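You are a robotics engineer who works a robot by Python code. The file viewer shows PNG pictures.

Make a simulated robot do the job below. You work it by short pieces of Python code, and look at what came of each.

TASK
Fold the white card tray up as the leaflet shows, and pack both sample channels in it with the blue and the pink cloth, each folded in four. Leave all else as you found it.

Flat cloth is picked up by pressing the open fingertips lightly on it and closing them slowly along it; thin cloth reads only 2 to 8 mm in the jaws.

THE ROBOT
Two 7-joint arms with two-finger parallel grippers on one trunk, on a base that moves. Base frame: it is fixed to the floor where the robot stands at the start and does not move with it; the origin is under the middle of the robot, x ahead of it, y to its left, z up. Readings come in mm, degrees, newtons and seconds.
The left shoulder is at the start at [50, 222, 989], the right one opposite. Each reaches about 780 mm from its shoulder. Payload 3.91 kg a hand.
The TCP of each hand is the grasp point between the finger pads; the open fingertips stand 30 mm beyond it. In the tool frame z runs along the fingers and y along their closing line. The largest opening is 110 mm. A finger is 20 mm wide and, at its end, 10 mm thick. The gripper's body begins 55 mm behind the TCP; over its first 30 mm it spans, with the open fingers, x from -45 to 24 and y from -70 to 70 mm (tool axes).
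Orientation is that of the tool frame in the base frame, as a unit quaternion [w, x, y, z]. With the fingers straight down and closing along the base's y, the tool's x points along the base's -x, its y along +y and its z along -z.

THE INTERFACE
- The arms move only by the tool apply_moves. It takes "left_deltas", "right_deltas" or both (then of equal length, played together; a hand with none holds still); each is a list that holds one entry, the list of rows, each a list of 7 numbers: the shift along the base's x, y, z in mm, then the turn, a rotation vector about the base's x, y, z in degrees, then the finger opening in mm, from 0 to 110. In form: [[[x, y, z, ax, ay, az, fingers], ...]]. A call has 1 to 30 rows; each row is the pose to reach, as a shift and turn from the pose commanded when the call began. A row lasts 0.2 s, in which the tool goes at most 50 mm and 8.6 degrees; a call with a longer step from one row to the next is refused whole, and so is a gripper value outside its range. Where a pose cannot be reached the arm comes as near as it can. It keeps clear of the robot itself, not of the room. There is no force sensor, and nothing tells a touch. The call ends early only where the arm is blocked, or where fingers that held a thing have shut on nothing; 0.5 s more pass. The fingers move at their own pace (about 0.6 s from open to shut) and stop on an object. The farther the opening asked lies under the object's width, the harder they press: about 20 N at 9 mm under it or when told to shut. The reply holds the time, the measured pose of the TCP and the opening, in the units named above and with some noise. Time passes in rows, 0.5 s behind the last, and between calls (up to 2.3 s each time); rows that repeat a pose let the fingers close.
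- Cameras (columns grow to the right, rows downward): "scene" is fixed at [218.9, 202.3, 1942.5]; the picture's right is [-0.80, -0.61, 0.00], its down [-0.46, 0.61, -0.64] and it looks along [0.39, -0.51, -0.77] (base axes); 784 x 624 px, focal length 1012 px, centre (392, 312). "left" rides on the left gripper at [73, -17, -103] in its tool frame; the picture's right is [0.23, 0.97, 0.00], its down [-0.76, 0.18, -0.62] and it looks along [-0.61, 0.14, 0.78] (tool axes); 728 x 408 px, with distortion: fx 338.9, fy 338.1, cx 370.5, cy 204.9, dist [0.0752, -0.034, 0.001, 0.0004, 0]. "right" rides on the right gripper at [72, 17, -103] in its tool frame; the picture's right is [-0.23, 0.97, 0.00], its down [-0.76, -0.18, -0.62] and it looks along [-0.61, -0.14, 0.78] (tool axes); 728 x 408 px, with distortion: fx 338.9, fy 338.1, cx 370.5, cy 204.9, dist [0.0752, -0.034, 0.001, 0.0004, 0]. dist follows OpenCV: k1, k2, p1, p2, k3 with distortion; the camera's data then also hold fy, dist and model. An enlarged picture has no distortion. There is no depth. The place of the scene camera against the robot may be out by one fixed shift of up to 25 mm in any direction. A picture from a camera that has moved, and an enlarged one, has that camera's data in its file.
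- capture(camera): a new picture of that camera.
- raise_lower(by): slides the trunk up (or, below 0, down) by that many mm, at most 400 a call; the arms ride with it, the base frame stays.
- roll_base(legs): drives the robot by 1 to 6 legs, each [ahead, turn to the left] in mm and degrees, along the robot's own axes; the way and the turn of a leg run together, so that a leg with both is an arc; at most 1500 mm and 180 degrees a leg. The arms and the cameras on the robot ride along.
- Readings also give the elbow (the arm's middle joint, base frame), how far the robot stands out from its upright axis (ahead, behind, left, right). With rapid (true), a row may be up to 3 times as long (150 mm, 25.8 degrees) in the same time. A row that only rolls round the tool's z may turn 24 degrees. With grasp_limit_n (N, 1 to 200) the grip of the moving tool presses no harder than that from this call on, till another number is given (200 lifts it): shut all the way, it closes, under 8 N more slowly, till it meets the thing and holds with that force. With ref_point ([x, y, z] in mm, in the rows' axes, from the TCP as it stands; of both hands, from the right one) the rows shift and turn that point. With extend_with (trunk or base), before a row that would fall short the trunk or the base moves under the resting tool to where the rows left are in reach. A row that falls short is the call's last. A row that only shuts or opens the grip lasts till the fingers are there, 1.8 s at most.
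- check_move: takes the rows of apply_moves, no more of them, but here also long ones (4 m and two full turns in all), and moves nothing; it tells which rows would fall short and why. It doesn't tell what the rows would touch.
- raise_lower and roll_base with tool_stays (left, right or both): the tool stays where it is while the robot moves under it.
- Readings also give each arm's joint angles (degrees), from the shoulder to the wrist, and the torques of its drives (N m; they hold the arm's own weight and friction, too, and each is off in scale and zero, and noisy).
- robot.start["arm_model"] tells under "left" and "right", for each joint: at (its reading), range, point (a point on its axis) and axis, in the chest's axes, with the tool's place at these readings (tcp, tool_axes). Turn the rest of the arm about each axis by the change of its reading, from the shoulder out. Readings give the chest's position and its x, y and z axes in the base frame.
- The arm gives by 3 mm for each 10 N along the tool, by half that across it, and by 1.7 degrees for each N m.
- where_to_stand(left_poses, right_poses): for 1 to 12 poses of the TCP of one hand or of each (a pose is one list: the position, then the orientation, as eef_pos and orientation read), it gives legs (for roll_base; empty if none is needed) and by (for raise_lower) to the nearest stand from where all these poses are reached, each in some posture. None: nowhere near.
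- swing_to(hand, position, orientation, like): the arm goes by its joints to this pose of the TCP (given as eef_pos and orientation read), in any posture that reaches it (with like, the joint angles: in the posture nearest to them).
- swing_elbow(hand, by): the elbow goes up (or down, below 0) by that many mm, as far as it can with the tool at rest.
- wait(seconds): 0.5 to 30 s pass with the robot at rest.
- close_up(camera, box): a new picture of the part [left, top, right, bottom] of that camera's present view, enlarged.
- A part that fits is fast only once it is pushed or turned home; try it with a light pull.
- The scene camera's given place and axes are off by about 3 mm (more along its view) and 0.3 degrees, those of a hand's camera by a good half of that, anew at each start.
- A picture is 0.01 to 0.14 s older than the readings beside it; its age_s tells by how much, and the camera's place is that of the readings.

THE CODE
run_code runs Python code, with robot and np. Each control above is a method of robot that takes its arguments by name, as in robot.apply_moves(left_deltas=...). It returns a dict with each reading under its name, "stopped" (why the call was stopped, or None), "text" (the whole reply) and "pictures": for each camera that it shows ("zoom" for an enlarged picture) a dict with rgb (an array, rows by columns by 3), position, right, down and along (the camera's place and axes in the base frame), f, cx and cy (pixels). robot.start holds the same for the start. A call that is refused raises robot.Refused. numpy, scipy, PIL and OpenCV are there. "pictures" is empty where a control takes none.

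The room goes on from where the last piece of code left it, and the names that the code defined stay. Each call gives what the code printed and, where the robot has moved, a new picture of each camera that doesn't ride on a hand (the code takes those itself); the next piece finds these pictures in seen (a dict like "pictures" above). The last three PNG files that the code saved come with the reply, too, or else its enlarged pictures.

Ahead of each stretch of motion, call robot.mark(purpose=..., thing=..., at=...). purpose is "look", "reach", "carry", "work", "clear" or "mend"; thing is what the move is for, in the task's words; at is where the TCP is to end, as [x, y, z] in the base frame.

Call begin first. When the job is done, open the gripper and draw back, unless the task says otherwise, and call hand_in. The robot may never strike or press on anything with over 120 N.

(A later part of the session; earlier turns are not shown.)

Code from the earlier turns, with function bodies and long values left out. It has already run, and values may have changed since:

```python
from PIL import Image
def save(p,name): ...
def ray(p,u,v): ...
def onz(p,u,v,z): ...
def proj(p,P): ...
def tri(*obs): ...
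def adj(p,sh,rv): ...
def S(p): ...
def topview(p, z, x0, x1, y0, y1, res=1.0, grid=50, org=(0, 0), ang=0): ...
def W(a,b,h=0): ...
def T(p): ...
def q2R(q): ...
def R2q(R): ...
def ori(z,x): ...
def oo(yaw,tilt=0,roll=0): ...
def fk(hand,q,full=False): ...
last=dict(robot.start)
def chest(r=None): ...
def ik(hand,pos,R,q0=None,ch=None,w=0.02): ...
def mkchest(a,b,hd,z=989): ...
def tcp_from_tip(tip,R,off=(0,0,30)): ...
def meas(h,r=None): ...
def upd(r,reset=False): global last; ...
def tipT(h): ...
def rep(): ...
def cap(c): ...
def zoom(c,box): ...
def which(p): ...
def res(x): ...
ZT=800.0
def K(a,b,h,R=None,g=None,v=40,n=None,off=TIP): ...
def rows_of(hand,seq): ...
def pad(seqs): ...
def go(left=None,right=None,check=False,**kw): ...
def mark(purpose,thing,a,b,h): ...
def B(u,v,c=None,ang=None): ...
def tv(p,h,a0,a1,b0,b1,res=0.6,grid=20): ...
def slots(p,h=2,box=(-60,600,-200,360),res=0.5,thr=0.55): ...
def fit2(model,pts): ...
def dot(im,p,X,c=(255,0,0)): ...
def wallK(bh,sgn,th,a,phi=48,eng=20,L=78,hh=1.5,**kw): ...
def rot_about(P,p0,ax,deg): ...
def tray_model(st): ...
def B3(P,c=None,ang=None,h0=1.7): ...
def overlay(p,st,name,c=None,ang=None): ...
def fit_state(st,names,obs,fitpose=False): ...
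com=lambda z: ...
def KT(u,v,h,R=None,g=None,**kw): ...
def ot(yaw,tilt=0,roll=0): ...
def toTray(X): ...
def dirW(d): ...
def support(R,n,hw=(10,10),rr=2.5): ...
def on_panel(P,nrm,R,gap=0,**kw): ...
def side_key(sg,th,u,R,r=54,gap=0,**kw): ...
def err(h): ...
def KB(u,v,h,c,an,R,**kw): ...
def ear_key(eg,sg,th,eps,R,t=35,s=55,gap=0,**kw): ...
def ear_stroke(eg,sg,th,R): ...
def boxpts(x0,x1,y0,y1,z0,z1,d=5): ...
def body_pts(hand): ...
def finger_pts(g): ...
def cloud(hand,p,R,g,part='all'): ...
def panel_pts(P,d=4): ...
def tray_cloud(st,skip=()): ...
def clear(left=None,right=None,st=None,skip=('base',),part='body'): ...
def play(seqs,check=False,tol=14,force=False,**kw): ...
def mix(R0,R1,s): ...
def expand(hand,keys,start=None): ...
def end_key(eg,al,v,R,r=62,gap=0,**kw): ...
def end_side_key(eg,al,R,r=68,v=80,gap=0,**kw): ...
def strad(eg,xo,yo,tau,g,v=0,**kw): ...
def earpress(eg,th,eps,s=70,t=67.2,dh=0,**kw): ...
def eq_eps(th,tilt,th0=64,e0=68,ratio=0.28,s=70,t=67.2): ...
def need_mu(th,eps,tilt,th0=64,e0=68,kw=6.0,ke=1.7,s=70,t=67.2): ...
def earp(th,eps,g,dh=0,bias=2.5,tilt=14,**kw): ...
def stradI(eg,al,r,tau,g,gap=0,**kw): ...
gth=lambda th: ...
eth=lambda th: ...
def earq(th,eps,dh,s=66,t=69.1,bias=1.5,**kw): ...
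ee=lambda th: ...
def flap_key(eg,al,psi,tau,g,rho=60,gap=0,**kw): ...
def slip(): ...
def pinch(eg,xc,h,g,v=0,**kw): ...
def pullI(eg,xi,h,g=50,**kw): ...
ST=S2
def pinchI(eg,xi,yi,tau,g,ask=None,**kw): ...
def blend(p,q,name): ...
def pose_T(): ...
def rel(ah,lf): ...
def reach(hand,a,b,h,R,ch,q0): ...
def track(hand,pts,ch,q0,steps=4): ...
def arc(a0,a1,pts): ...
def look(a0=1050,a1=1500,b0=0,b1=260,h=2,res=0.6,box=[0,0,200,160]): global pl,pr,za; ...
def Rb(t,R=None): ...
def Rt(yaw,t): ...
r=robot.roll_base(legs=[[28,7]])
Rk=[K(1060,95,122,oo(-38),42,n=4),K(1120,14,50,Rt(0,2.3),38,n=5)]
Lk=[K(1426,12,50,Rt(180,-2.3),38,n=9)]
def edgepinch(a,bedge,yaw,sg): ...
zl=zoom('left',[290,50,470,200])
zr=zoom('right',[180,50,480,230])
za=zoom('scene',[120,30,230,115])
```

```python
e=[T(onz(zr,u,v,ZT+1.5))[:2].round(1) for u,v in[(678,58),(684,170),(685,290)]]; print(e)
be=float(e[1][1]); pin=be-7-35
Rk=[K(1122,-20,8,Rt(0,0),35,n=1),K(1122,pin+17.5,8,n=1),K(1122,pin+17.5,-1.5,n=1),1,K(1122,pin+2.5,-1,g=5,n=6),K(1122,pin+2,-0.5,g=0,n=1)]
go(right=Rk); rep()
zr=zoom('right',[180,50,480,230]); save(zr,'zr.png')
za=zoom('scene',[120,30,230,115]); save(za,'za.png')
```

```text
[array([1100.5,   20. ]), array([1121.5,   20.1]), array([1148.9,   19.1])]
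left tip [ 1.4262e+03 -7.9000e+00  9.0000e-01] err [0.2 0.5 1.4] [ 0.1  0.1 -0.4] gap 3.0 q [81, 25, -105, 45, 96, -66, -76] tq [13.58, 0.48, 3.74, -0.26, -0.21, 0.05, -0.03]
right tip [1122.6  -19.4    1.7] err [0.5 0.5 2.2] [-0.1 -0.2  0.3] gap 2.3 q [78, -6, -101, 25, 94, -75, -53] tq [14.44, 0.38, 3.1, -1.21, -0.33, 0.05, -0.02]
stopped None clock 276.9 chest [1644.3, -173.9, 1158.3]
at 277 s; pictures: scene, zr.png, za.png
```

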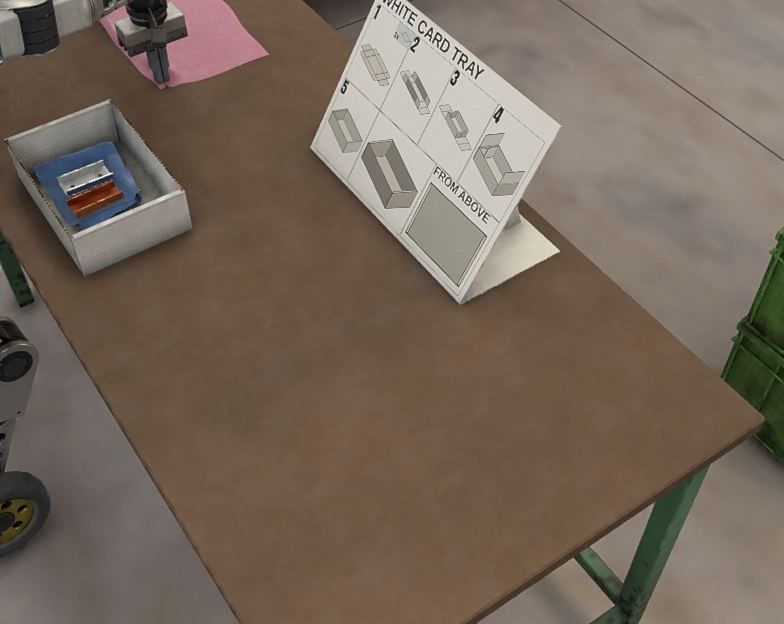

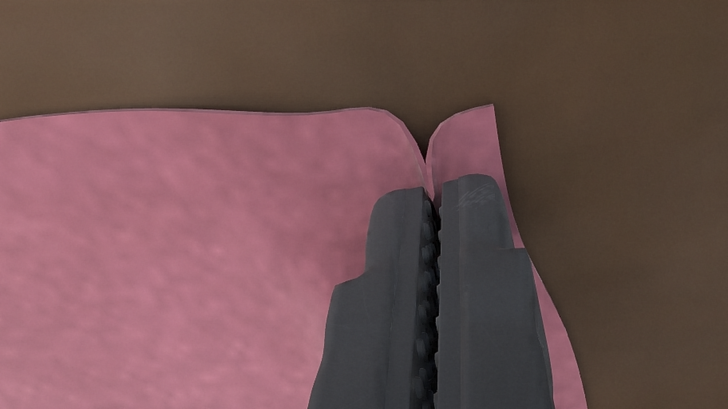

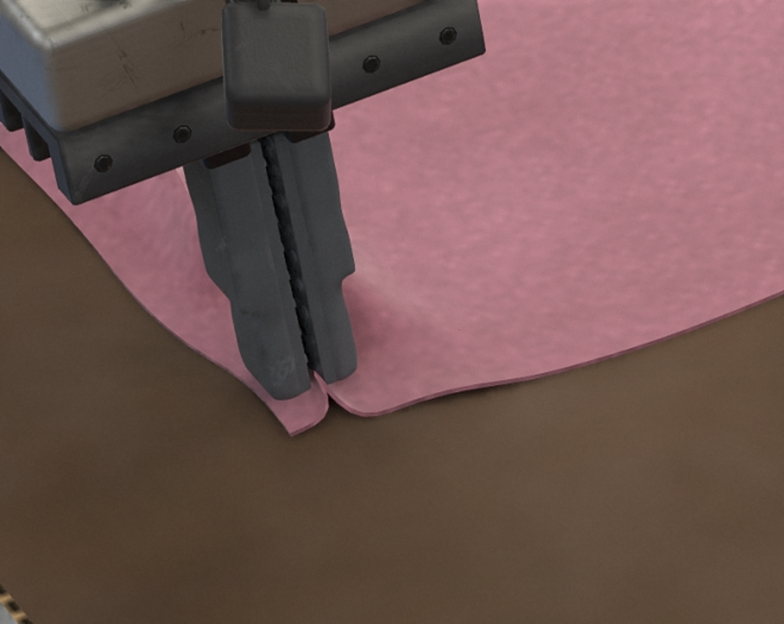

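```python
def foldkeys(a,db,yaw,sg,pts): return [K(a+da,b+db,h,Rt(yaw,sg*t),n=1) for da,b,h,t in pts]
# t>0: near finger lower
pts=[(0,-8,10,4),(0,20,14,6),(0,58,14,8),(0,98,14,8),(0,138,14,8),(0,175,14,8),(0,202,16,8),(0,214,24,8),(0,204,42,6),(-1,184,62,3),(-2,158,75,0),(-3,130,76,-4),(-4,104,62,-8)]
Rk=foldkeys(1122,0,0,1,pts); Lk=foldkeys(1427,6,180,-1,[(da,b,h*1.05,t) for da,b,h,t in pts])
clear(Lk,Rk,ST,part='all')
mark('work','pink cloth',1116,58,44)
go(left=Lk,right=Rk); rep()
look(res=0.55,b0=-40,b1=200,a0=1050,a1=1490,box=[0,0,200,160],h=2)
```

```text
hand-hand [181, 181, 181, 181, 181, 181, 181, 181, 181, 181, 181, 181, 181]
left body height 89 all-tray [354, 348, 345, 345, 345, 345, 345, 346, 350, 354, 358, 357, 352]
right body height 88 all-tray [83, 61, 46, 46, 46, 46, 48, 56, 76, 89, 88, 87, 86]
left tip [1422.3  110.3   65.6] err [-0.7  0.2  0.5] [ 0.2  0.1 -0.1] gap 3.0 q [94, 42, -110, 79, 101, -80, -62] tq [12.51, -0.7, 5.76, -0.58, -0.09, -0.18, -0.06]
right tip [1117.8  104.8   62.4] err [-0.3  0.8  0.4] [-0.1 -0.3  0.2] gap 1.9 q [89, 15, -104, 77, 100, -79, -24] tq [15.01, 1.74, 5.83, -0.46, -0.14, -0.03, 0.05]
stopped None clock 280.0 chest [1644.3, -174.2, 1154.9]
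at 280 s; pictures: scene, za.png, lr.png, t.png
```

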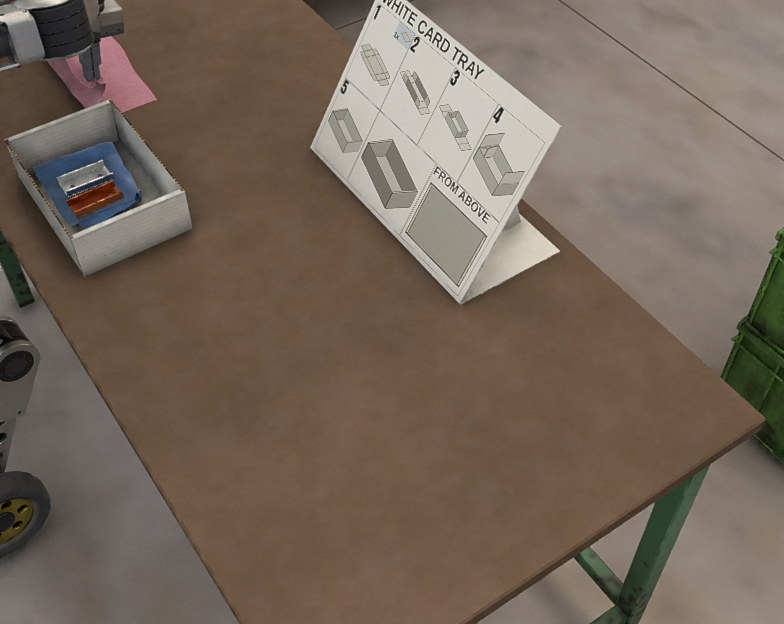

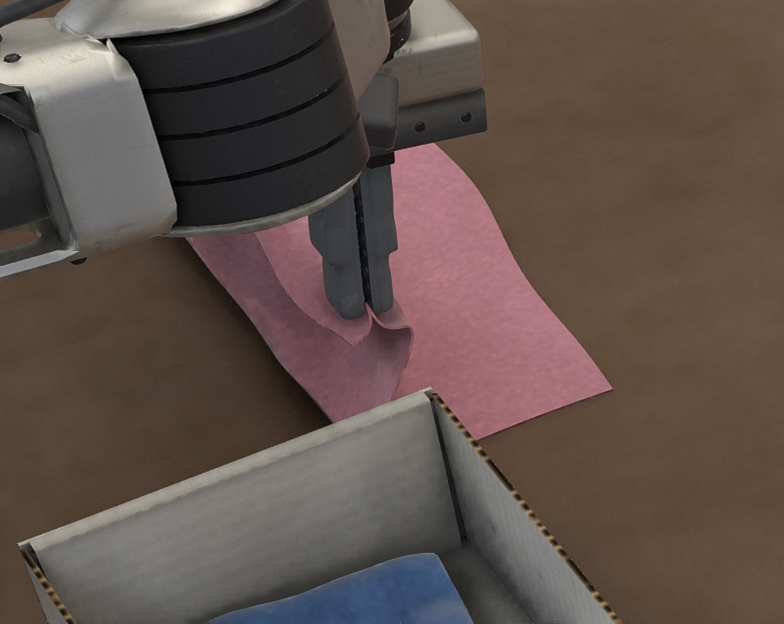

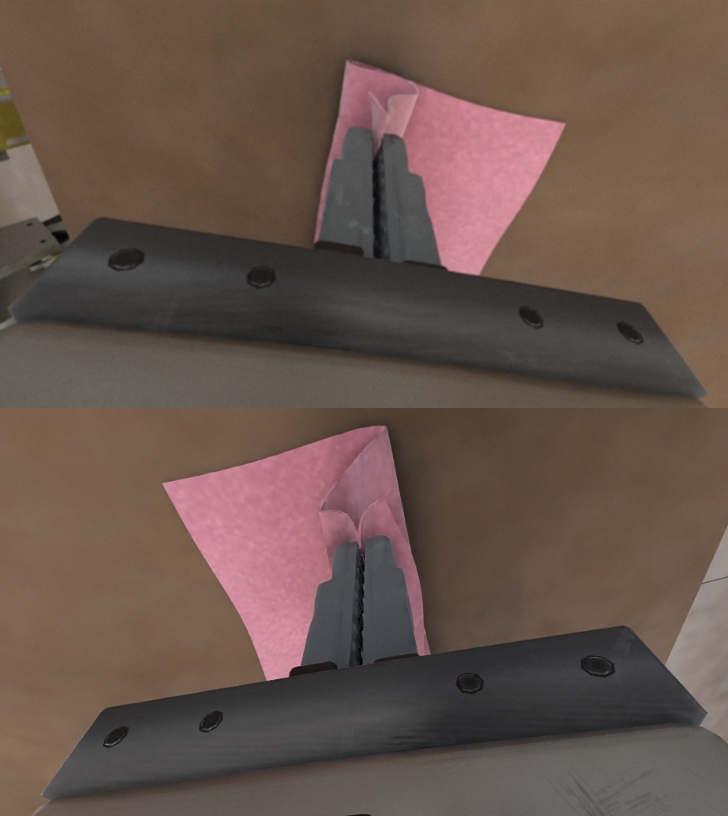

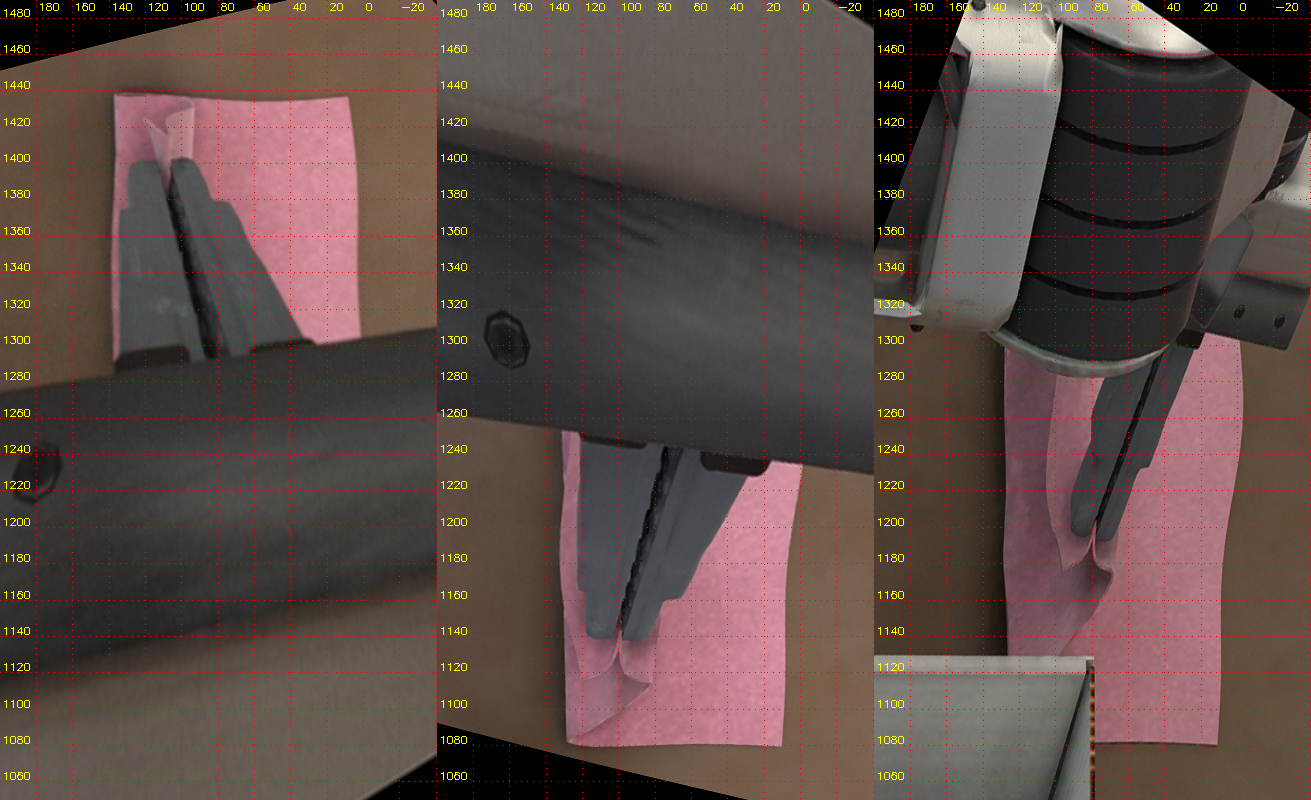

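```python
Rk=[K(1115,84,46,Rt(0,-12),n=1),K(1112,68,28,Rt(0,-15),n=1),K(1110,58,13,Rt(0,-16),n=1),K(1110,43,12,Rt(0,-9),32,n=2),K(1110,26,11,Rt(0,-2),n=2)]
Lk=[K(1419,84,50,Rt(180,12),n=1),K(1416,62,30,Rt(180,15),n=1),K(1414,48,13,Rt(180,16),n=1),K(1414,33,12,Rt(180,9),32,n=2),K(1414,18,11,Rt(180,2),n=2)]
go(left=Lk,right=Rk); rep()
look(res=0.55,b0=-40,b1=200,a0=1050,a1=1490,box=[0,0,200,160],h=2)
```

```text
left tip [1413.8   18.3   11.3] err [-0.2  0.2  0.3] [0.2 0.  0. ] gap 32.7 q [85, 24, -110, 47, 102, -73, -75] tq [14.45, -0.18, 4.18, -0.76, -0.16, 0.04, -0.05]
right tip [1110.    26.3    9.8] err [-0.1  0.3 -1.2] [-0.  -0.1  0.3] gap 31.9 q [83, 8, -104, 54, 95, -74, -38] tq [15.67, 0.21, 5.35, -0.74, -0.19, 0.07, -0.01]
stopped None clock 283.3 chest [1644.2, -174.4, 1155.0]
at 283 s; pictures: scene, za.png, lr.png, t.png
```

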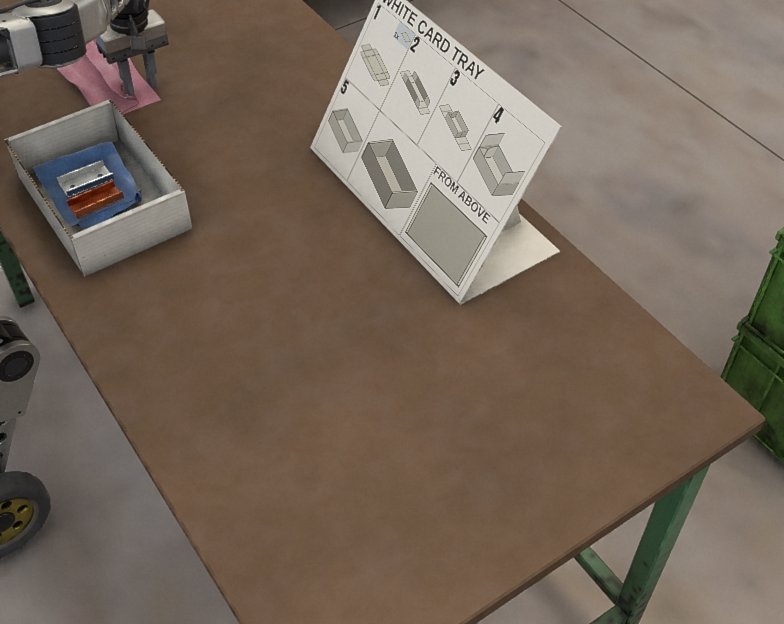

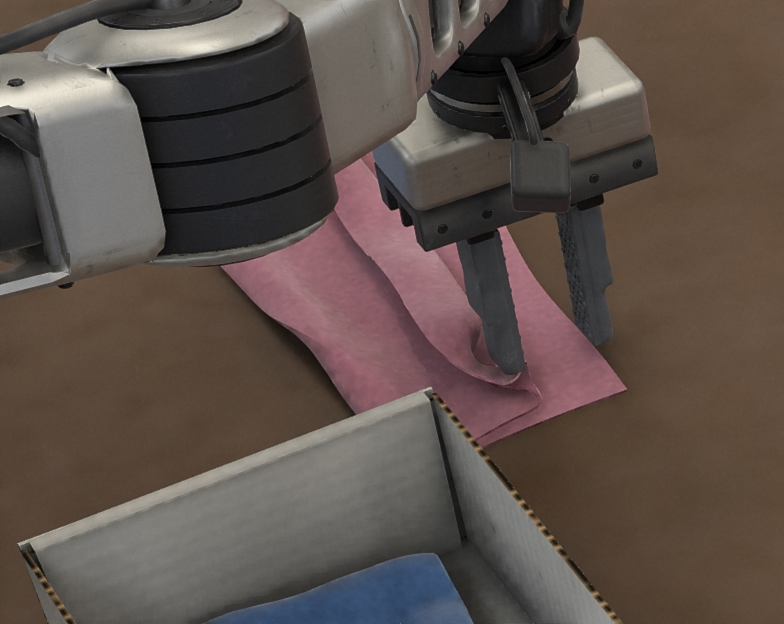

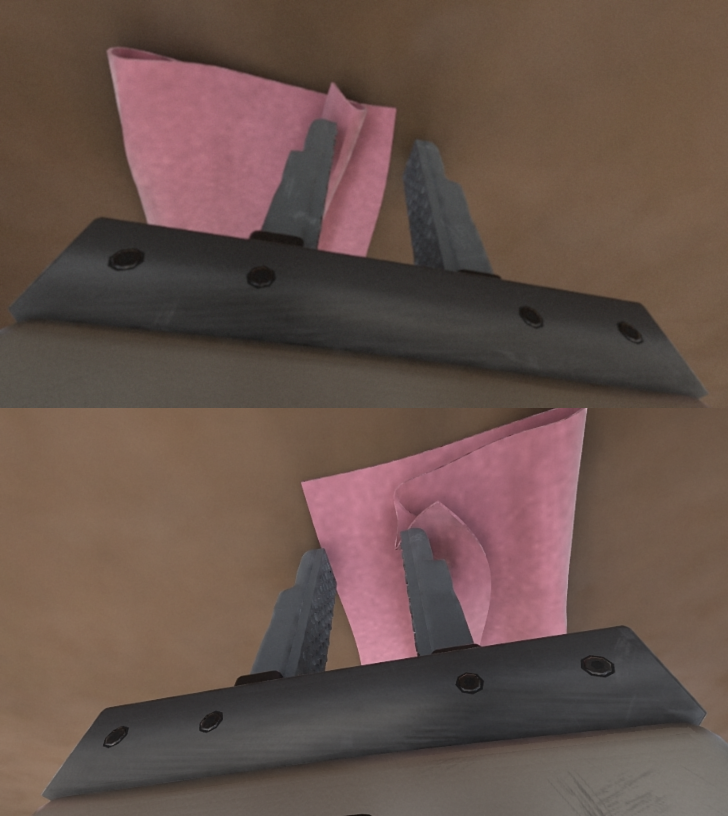

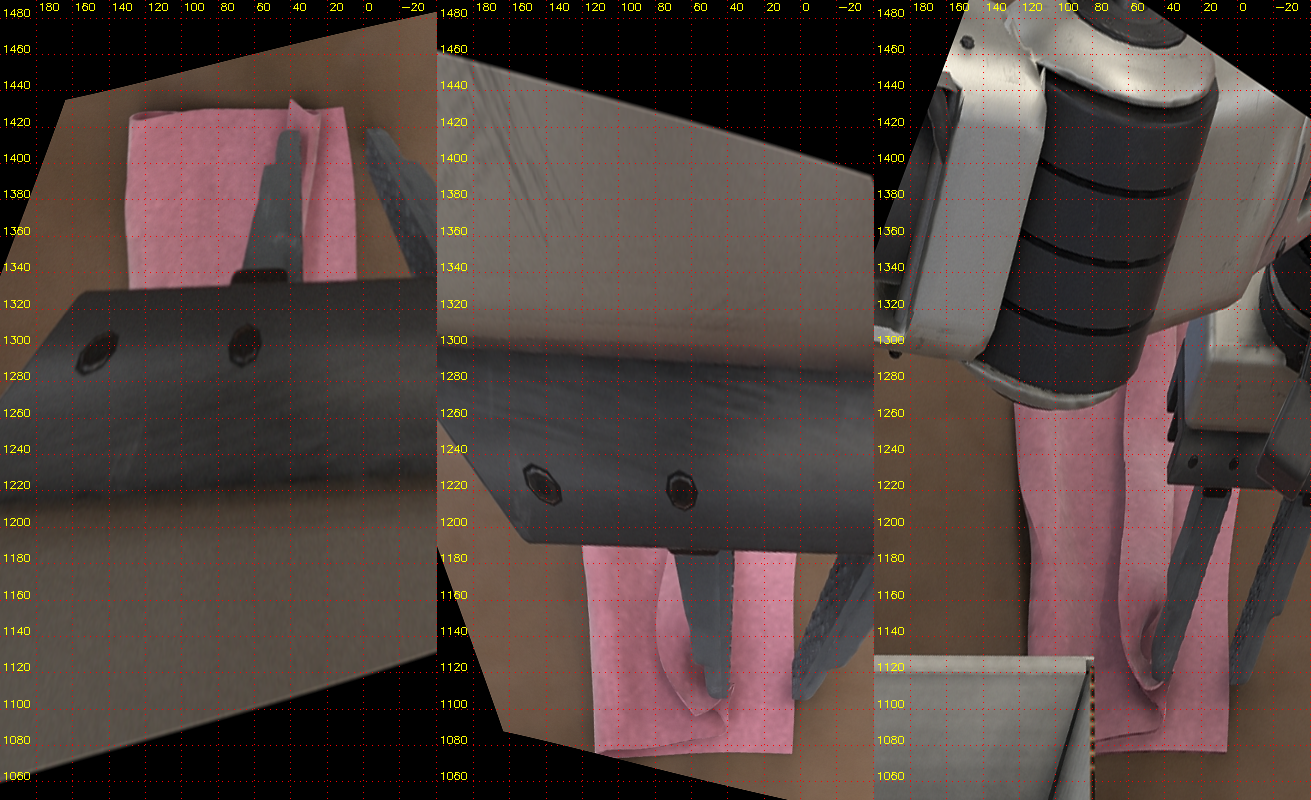

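```python
Rk=[K(1110,24,22,Rt(0,0),n=1),K(1110,14,36,n=1),K(1110,12,60,n=1),K(1105,50,120,n=2)]
Lk=[K(1414,16,22,Rt(180,0),n=1),K(1414,6,36,n=1),K(1414,4,60,n=1),K(1418,50,120,n=2)]
mark('clear','pink cloth',1105,50,150)
go(left=Lk,right=Rk); rep()
look(res=0.55,b0=-50,b1=170,a0=1050,a1=1490,box=[20,0,220,160],h=2)
```

```text
left tip [1417.9   50.4  120.3] err [-0.2  0.3  0.3] [ 0.  -0.1  0. ] gap 32.7 q [99, 37, -109, 71, 102, -80, -64] tq [13.04, -1.23, 5.84, -1.07, -0.08, -0.04, -0.08]
right tip [1104.6   50.6  119.3] err [-0.5  0.6 -0.7] [ 0.  -0.1  0.1] gap 31.9 q [96, 16, -103, 74, 99, -81, -28] tq [14.67, 0.55, 6.49, -1.42, -0.03, -0.05, -0.03]
stopped None clock 284.9 chest [1644.1, -174.6, 1154.0]
at 285 s; pictures: scene, za.png, lr.png, t.png
```

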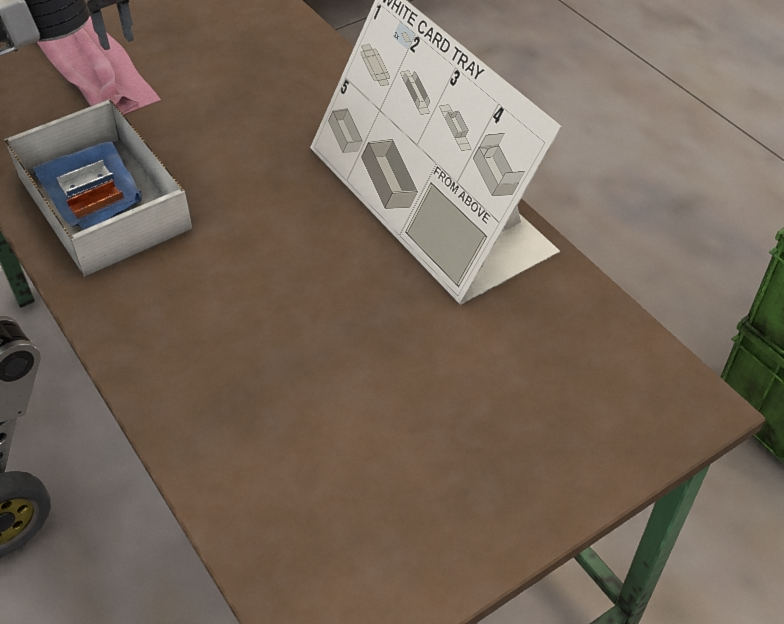

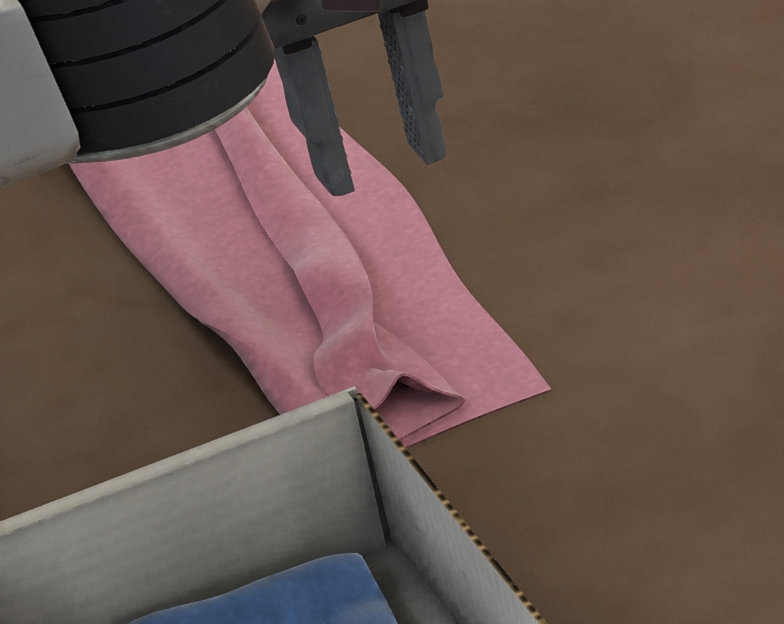

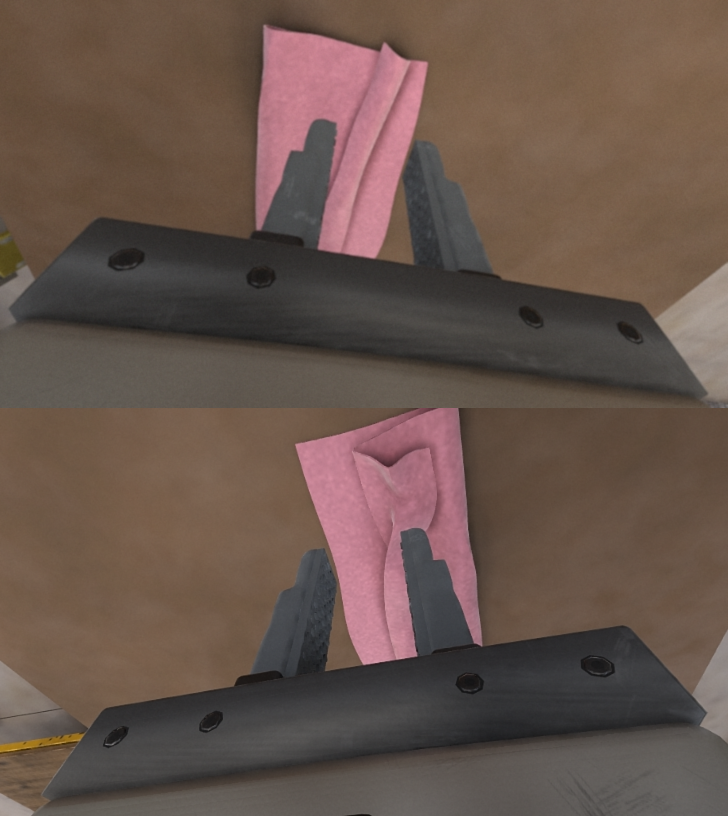

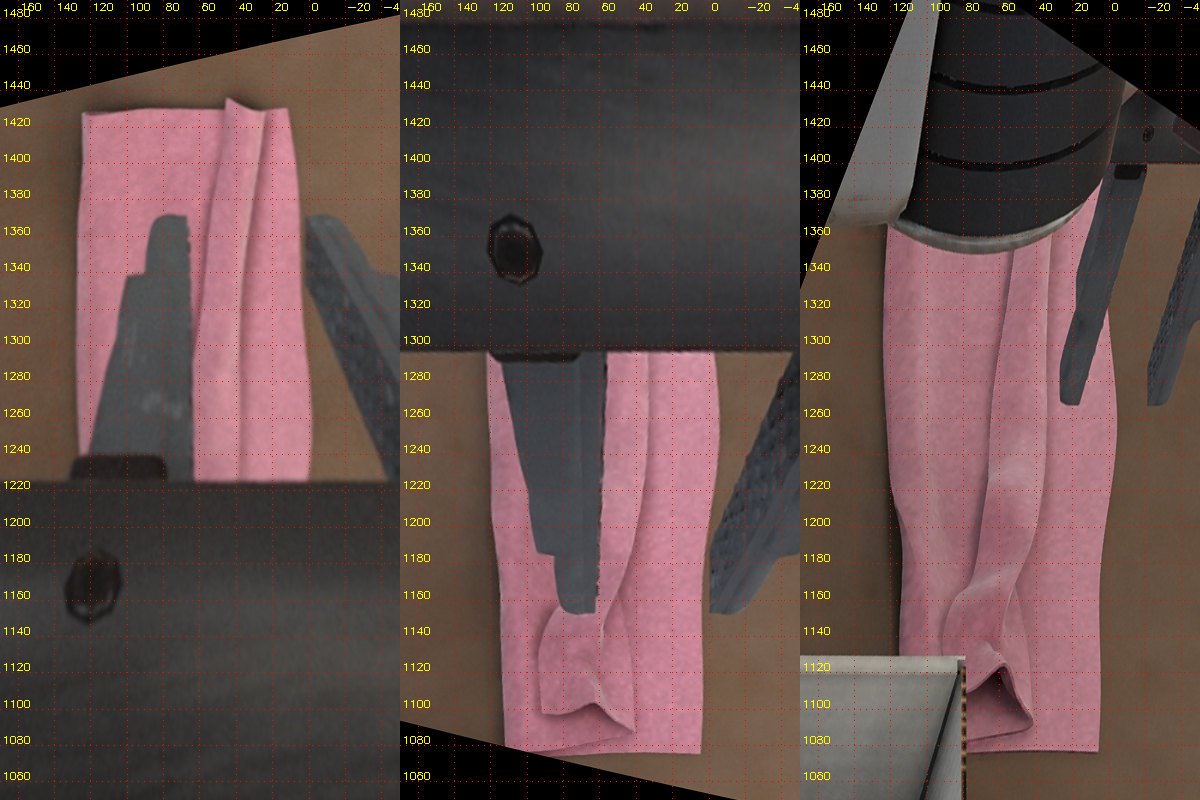

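```python
def sweep(a,pin,gs,yaw,sg,d=2.4,press=3):
    ks=[]
    for g in gs:
        t=min(7,np.degrees(np.arcsin(min(1,d/(g+7))))); hc=3.2+(g/2+7)*np.sin(np.radians(t))
        ks.append(K(a,pin-g/2,hc-press,Rt(yaw,sg*t),g,n=1))
    return ks
Rk=[K(1122,100,45,Rt(0,7),8,n=2),K(1124,104,16,g=5,n=1)]+sweep(1124,107,[5,5,17,30,43,56,69,82,95,108],0,1)+[1]
Lk=[K(1350,80,45,Rt(180,-7),8,n=2),K(1345,83,16,g=5,n=1)]+sweep(1345,86,[5,5,15,25,35,45,55,65,75,86],180,-1)+[1]
clear(Lk,Rk,ST,part='all')
mark('mend','pink cloth',1124,53,32)
go(left=Lk,right=Rk); rep()
look(res=0.55,b0=-50,b1=170,a0=1050,a1=1490,box=[20,0,220,160],h=2)
```

```text
hand-hand [157, 126, 102, 97, 97, 97, 97, 97, 97, 97, 97, 97, 97, 97, 97]
left body height 77 all-tray [336, 305, 275, 264, 262, 262, 262, 262, 263, 263, 263, 264, 264, 265, 265]
right body height 77 all-tray [82, 78, 49, 35, 35, 36, 38, 38, 39, 39, 39, 40, 42, 42, 42]
left tip [1344.8   44.2    3. ] err [-0.2  1.1  1.5] [ 0.2 -0.1  0.1] gap 86.6 q [86, 26, -111, 66, 95, -67, -56] tq [12.96, 0.25, 4.52, -0.25, -0.39, 0.38, 0.01]
right tip [1124.4   54.2    2.3] err [0.2 1.2 0.8] [ 0.1 -0.4  0. ] gap 107.5 q [84, 10, -108, 66, 92, -69, -27] tq [13.8, 1.12, 5.01, -0.42, -0.34, 0.13, 0.03]
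stopped None clock 288.4 chest [1644.2, -173.9, 1155.8]
at 288 s; pictures: scene, za.png, lr.png, t.png
```

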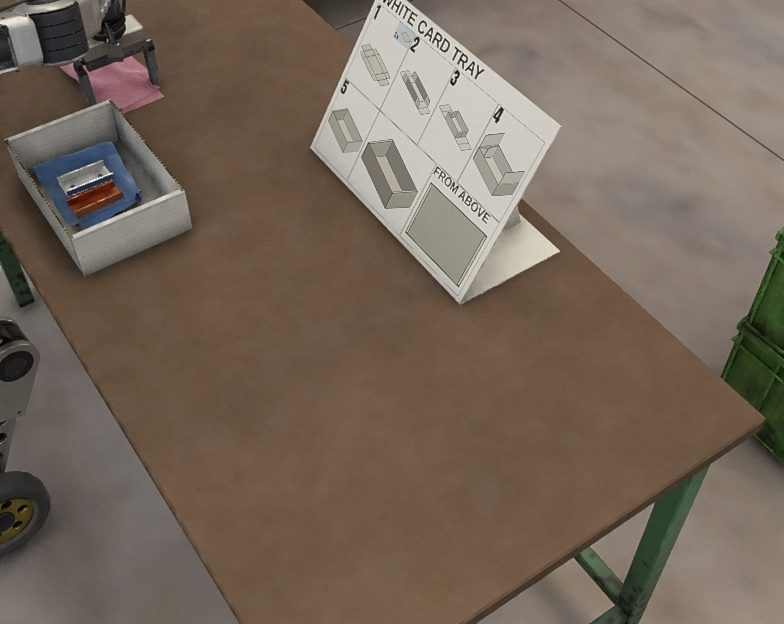

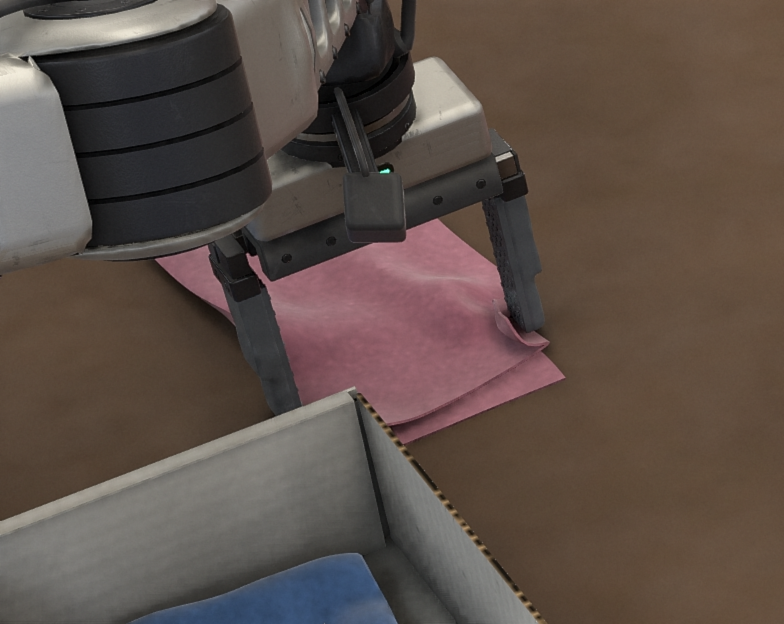

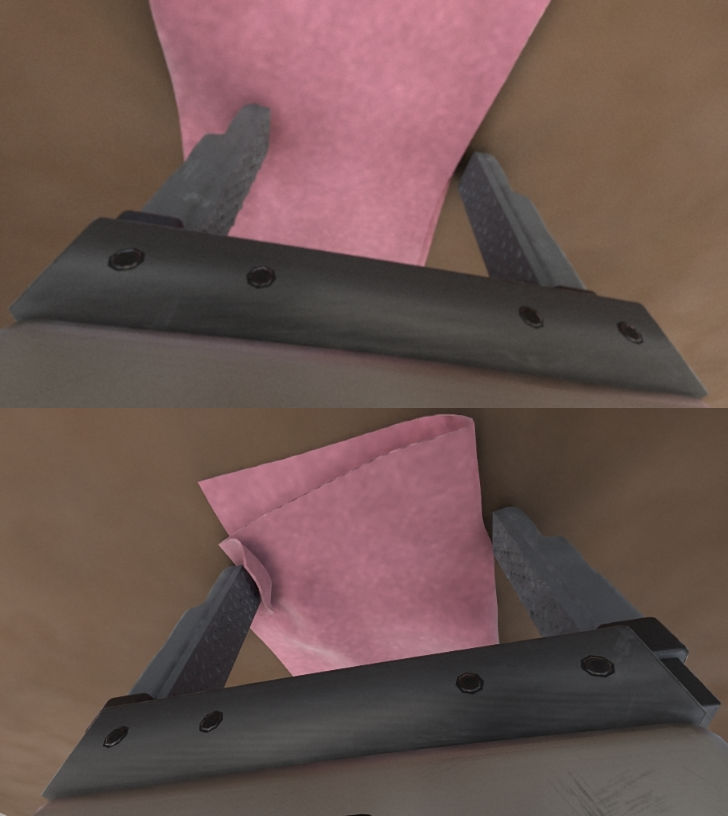

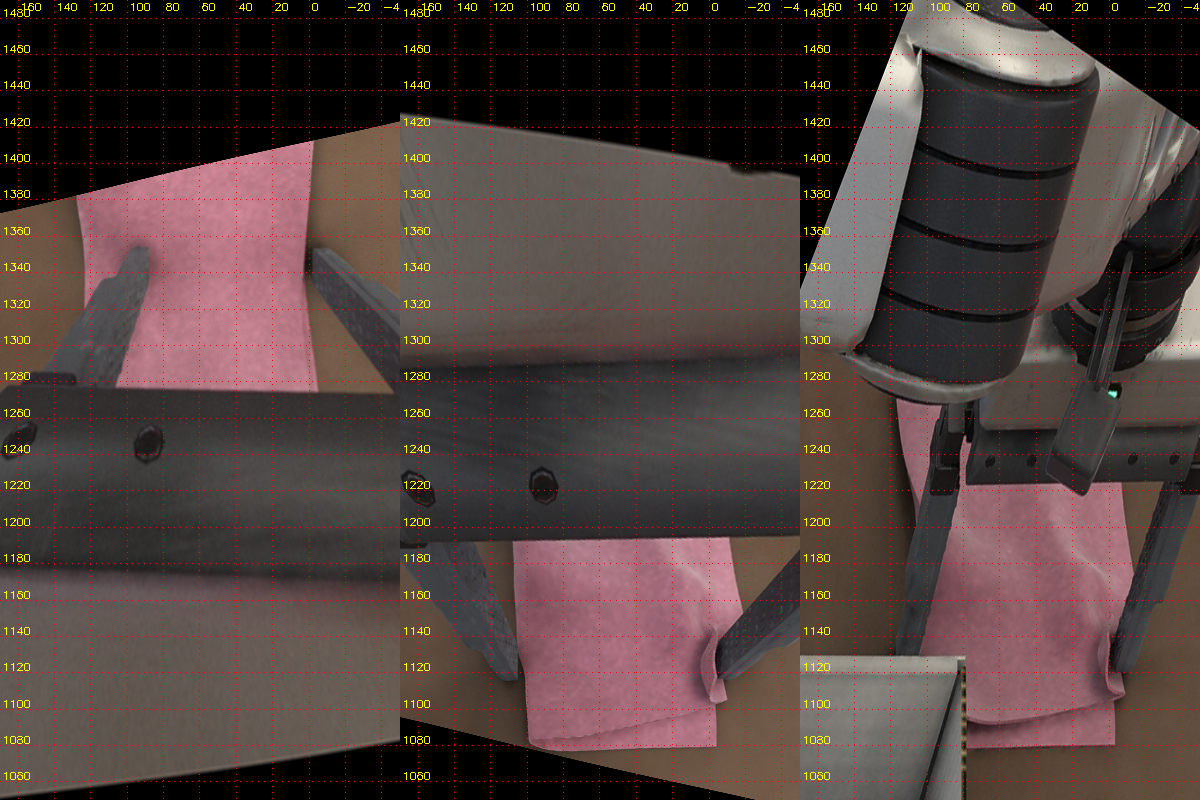

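```python
Rk=[K(1122,46,7,Rt(0,0),104,n=1),K(1118,34,10,g=100,n=1),K(1116,28,30,g=90,n=1),K(1108,36,70,g=65,n=1),K(1100,45,110,g=45,n=1)]
Lk=[K(1345,43,12,Rt(180,0),86,n=1),K(1352,44,40,g=78,n=1),K(1372,48,70,g=66,n=1),K(1396,54,95,g=55,n=1),K(1420,60,110,g=45,n=1)]
mark('clear','pink cloth',1100,45,140)
go(left=Lk,right=Rk); rep()
look(res=0.55,b0=-50,b1=170,a0=1050,a1=1490,box=[20,0,220,160],h=2)
```

```text
left tip [1420.5   60.2  110.4] err [0.5 0.3 0.4] [-0.2  0.1  0.1] gap 44.8 q [99, 39, -110, 75, 101, -78, -63] tq [12.78, -1.09, 6.02, -0.9, -0.12, -0.06, -0.07]
right tip [1099.7   46.   109.9] err [-0.5  1.  -0.1] [ 0.  -0.2 -0.1] gap 44.8 q [95, 16, -103, 73, 98, -80, -28] tq [14.76, 0.52, 6.43, -1.26, -0.04, -0.04, -0.05]
stopped None clock 289.9 chest [1644.1, -174.5, 1153.4]
at 290 s; pictures: scene, za.png, lr.png, t.png
```

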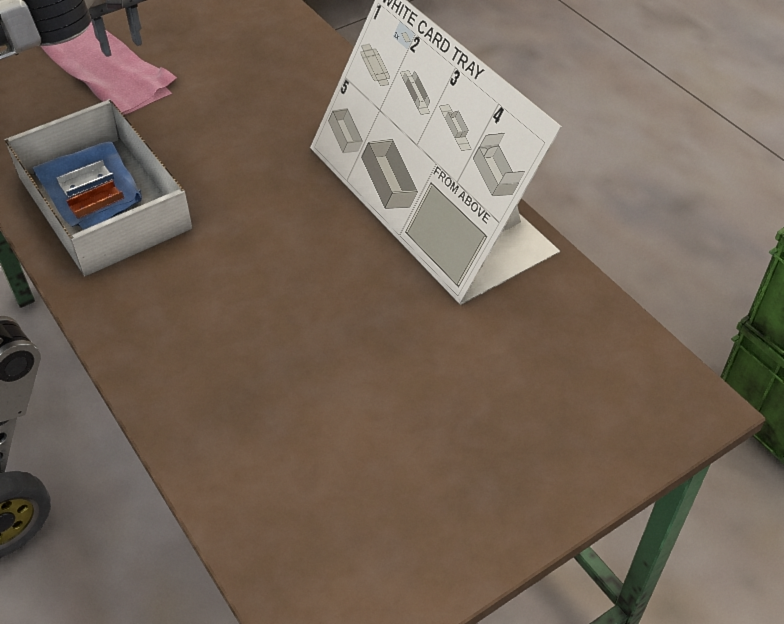

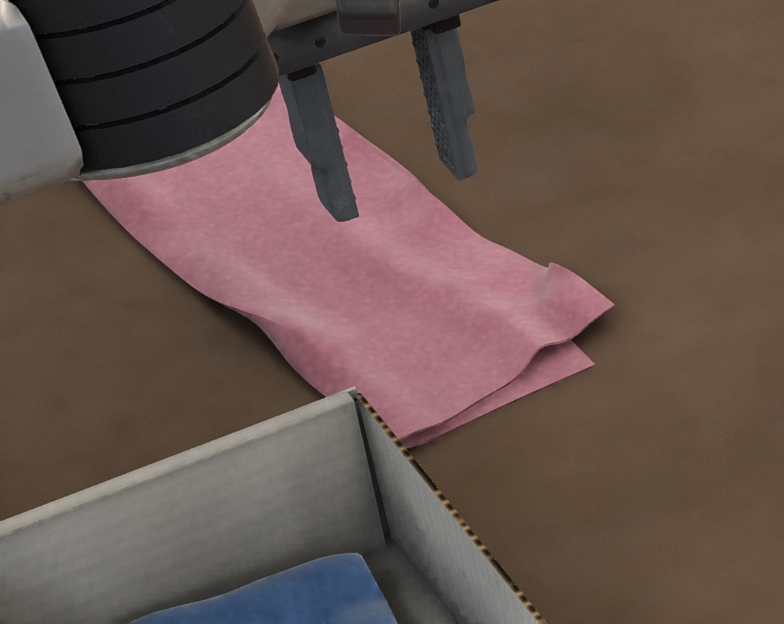

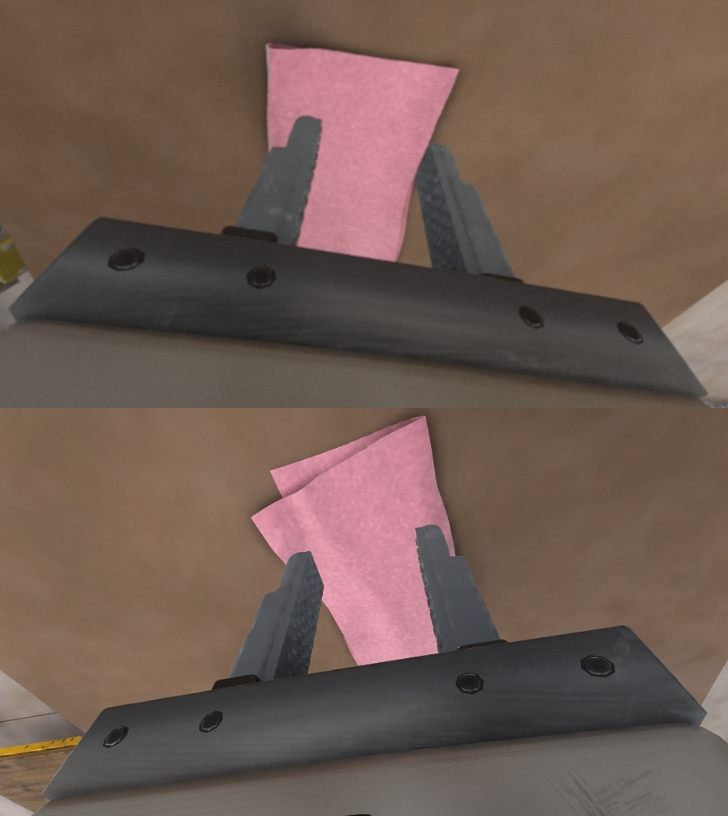

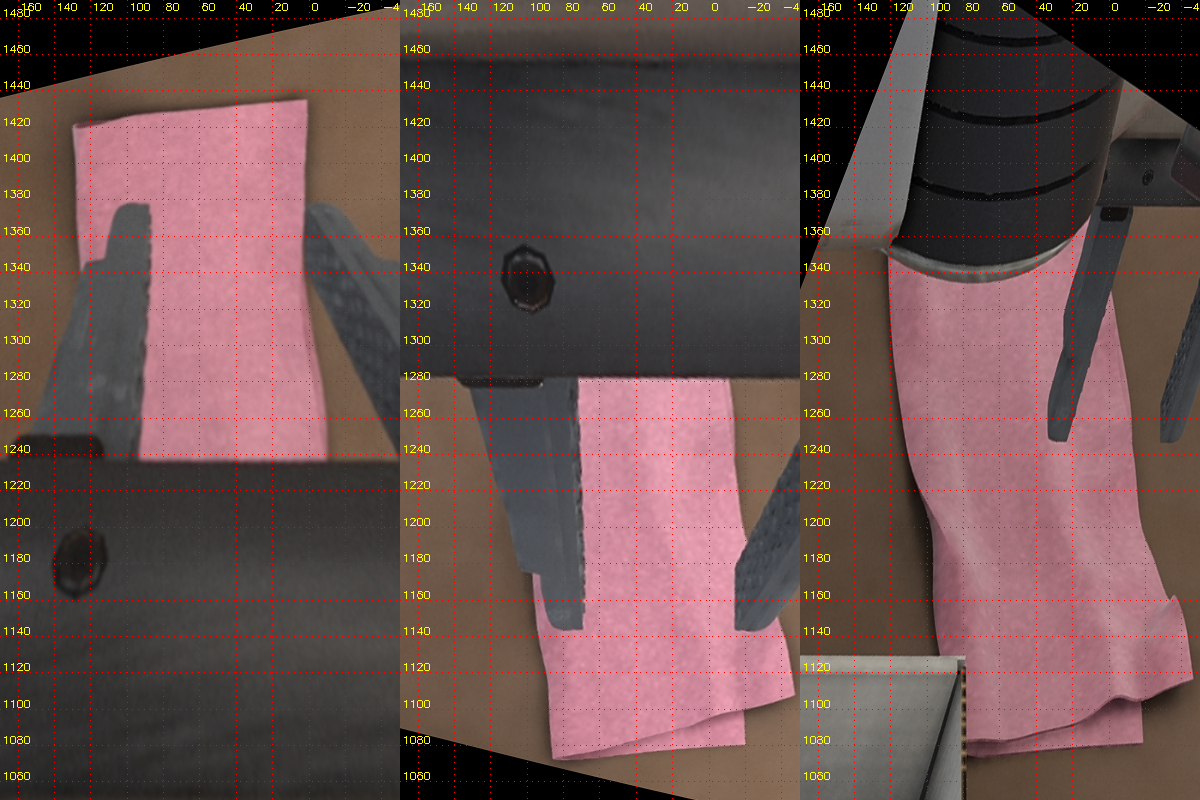

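```python
print(last['trunk travel left (down, up)'])
for z in(1154,1235):
    ch=mkchest(pose_T()[0],pose_T()[1],pose_T()[2],z); print(z)
    track('left',[('now',1420,60,110,oo(180)),('pin',1401,62,0,Rt(-84,0)),('up',1280,90,180,Rt(-86,5)),('hang',1130,170,345,Rt(-90,15)),('wall',1020,200,360,Rt(-90,25)),('in',945,200,195,Rt(-90,30)),('apex',830,200,172,Rt(-90,45)),('mid',900,200,85,Rt(-90,25)),('end',955,200,32,Rt(-90,12))],ch,last['left_joint angles'])
```

```text
[-397.0, 86.0]
1154
  now        e=0.0 [  99   39 -110   75  101  -78  -63]
  pin        e=0.0 [  90   33 -117   70  100  -64   34]
  up         e=0.0 [ 109   30 -109   86  110  -78   50]
  hang       e=0.0 [123  19 -94  88 127 -84  65]
  wall       e=0.0 [122   8 -89  86 129 -73  73]
  in         e=0.0 [ 108   -2 -103   90  114  -48   80]
  apex       e=0.0 [  97  -16 -103   75  109  -33   78]
  mid        e=0.0 [  98  -17 -112   76  109  -44   80]
  end        e=0.0 [  97  -19 -119   75  109  -50   80]
1235
  now        e=0.0 [  90   37 -112   71   98  -69  -64]
  pin        e=0.0 [  79   28 -117   59   99  -57   31]
  up         e=0.0 [ 100   30 -112   87  103  -70   51]
  hang       e=0.0 [115  21 -97  97 119 -76  68]
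  wall       e=0.0 [114  10 -93  95 119 -65  77]
  in         e=0.0 [  98   -3 -107   90  102  -43   82]
  apex       e=0.0 [  84  -17 -106   71   99  -31   76]
  mid        e=0.0 [  84  -19 -115   69   99  -41   79]
  end        e=0.0 [  83  -20 -122   66   99  -48   79]
at 290 s; pictures: none, as the robot has not moved
```

```python
n=np.array([np.cos(np.radians(6)),np.sin(np.radians(6))]); c0=np.array([1419,66])-18*n
Lk=[K(c0[0]+2,c0[1],22,Rt(-84,0),36,n=12),K(*c0,7,n=1),K(*c0,-1,n=1),1]
Rk=[K(1000,110,130,oo(0,5),45,n=3),K(690,270,150,oo(-12,30),60,n=10)]
clear(Lk,Rk,ST,part='all')
mark('reach','pink cloth',*c0,30)
go(left=Lk,right=Rk); rep()
look(res=0.55,b0=-50,b1=170,a0=1050,a1=1490,box=[20,0,220,160],h=2)
```

```text
hand-hand [228, 262, 298, 338, 373, 406, 442, 481, 522, 560, 590, 623, 655, 656, 656]
left body height 84 all-tray [359, 354, 351, 345, 337, 329, 324, 320, 318, 318, 315, 311, 308, 308, 308]
right body height 200 all-tray [51, 43, 52, 52, 54, 59, 66, 77, 72, 62, 62, 72, 90, 90, 90]
left tip [1401.1   64.3    2.1] err [0.  0.1 3.1] [0.2 0.  0.3] gap 36.1 q [89, 34, -116, 70, 98, -65, 35] tq [11.25, -0.73, 4.29, -0.37, -0.1, 0.37, -0.06]
right tip [690.  270.1 149.9] err [ 0.   0.1 -0.1] [-0.1  0.1  0.1] gap 59.7 q [102, 117, -100, 110, 114, -87, -79] tq [0.54, -2.16, 6.58, 0.0, 0.41, 0.07, 0.05]
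stopped None clock 293.8 chest [1644.1, -173.9, 1154.7]
at 294 s; pictures: scene, za.png, lr.png, t.png
```

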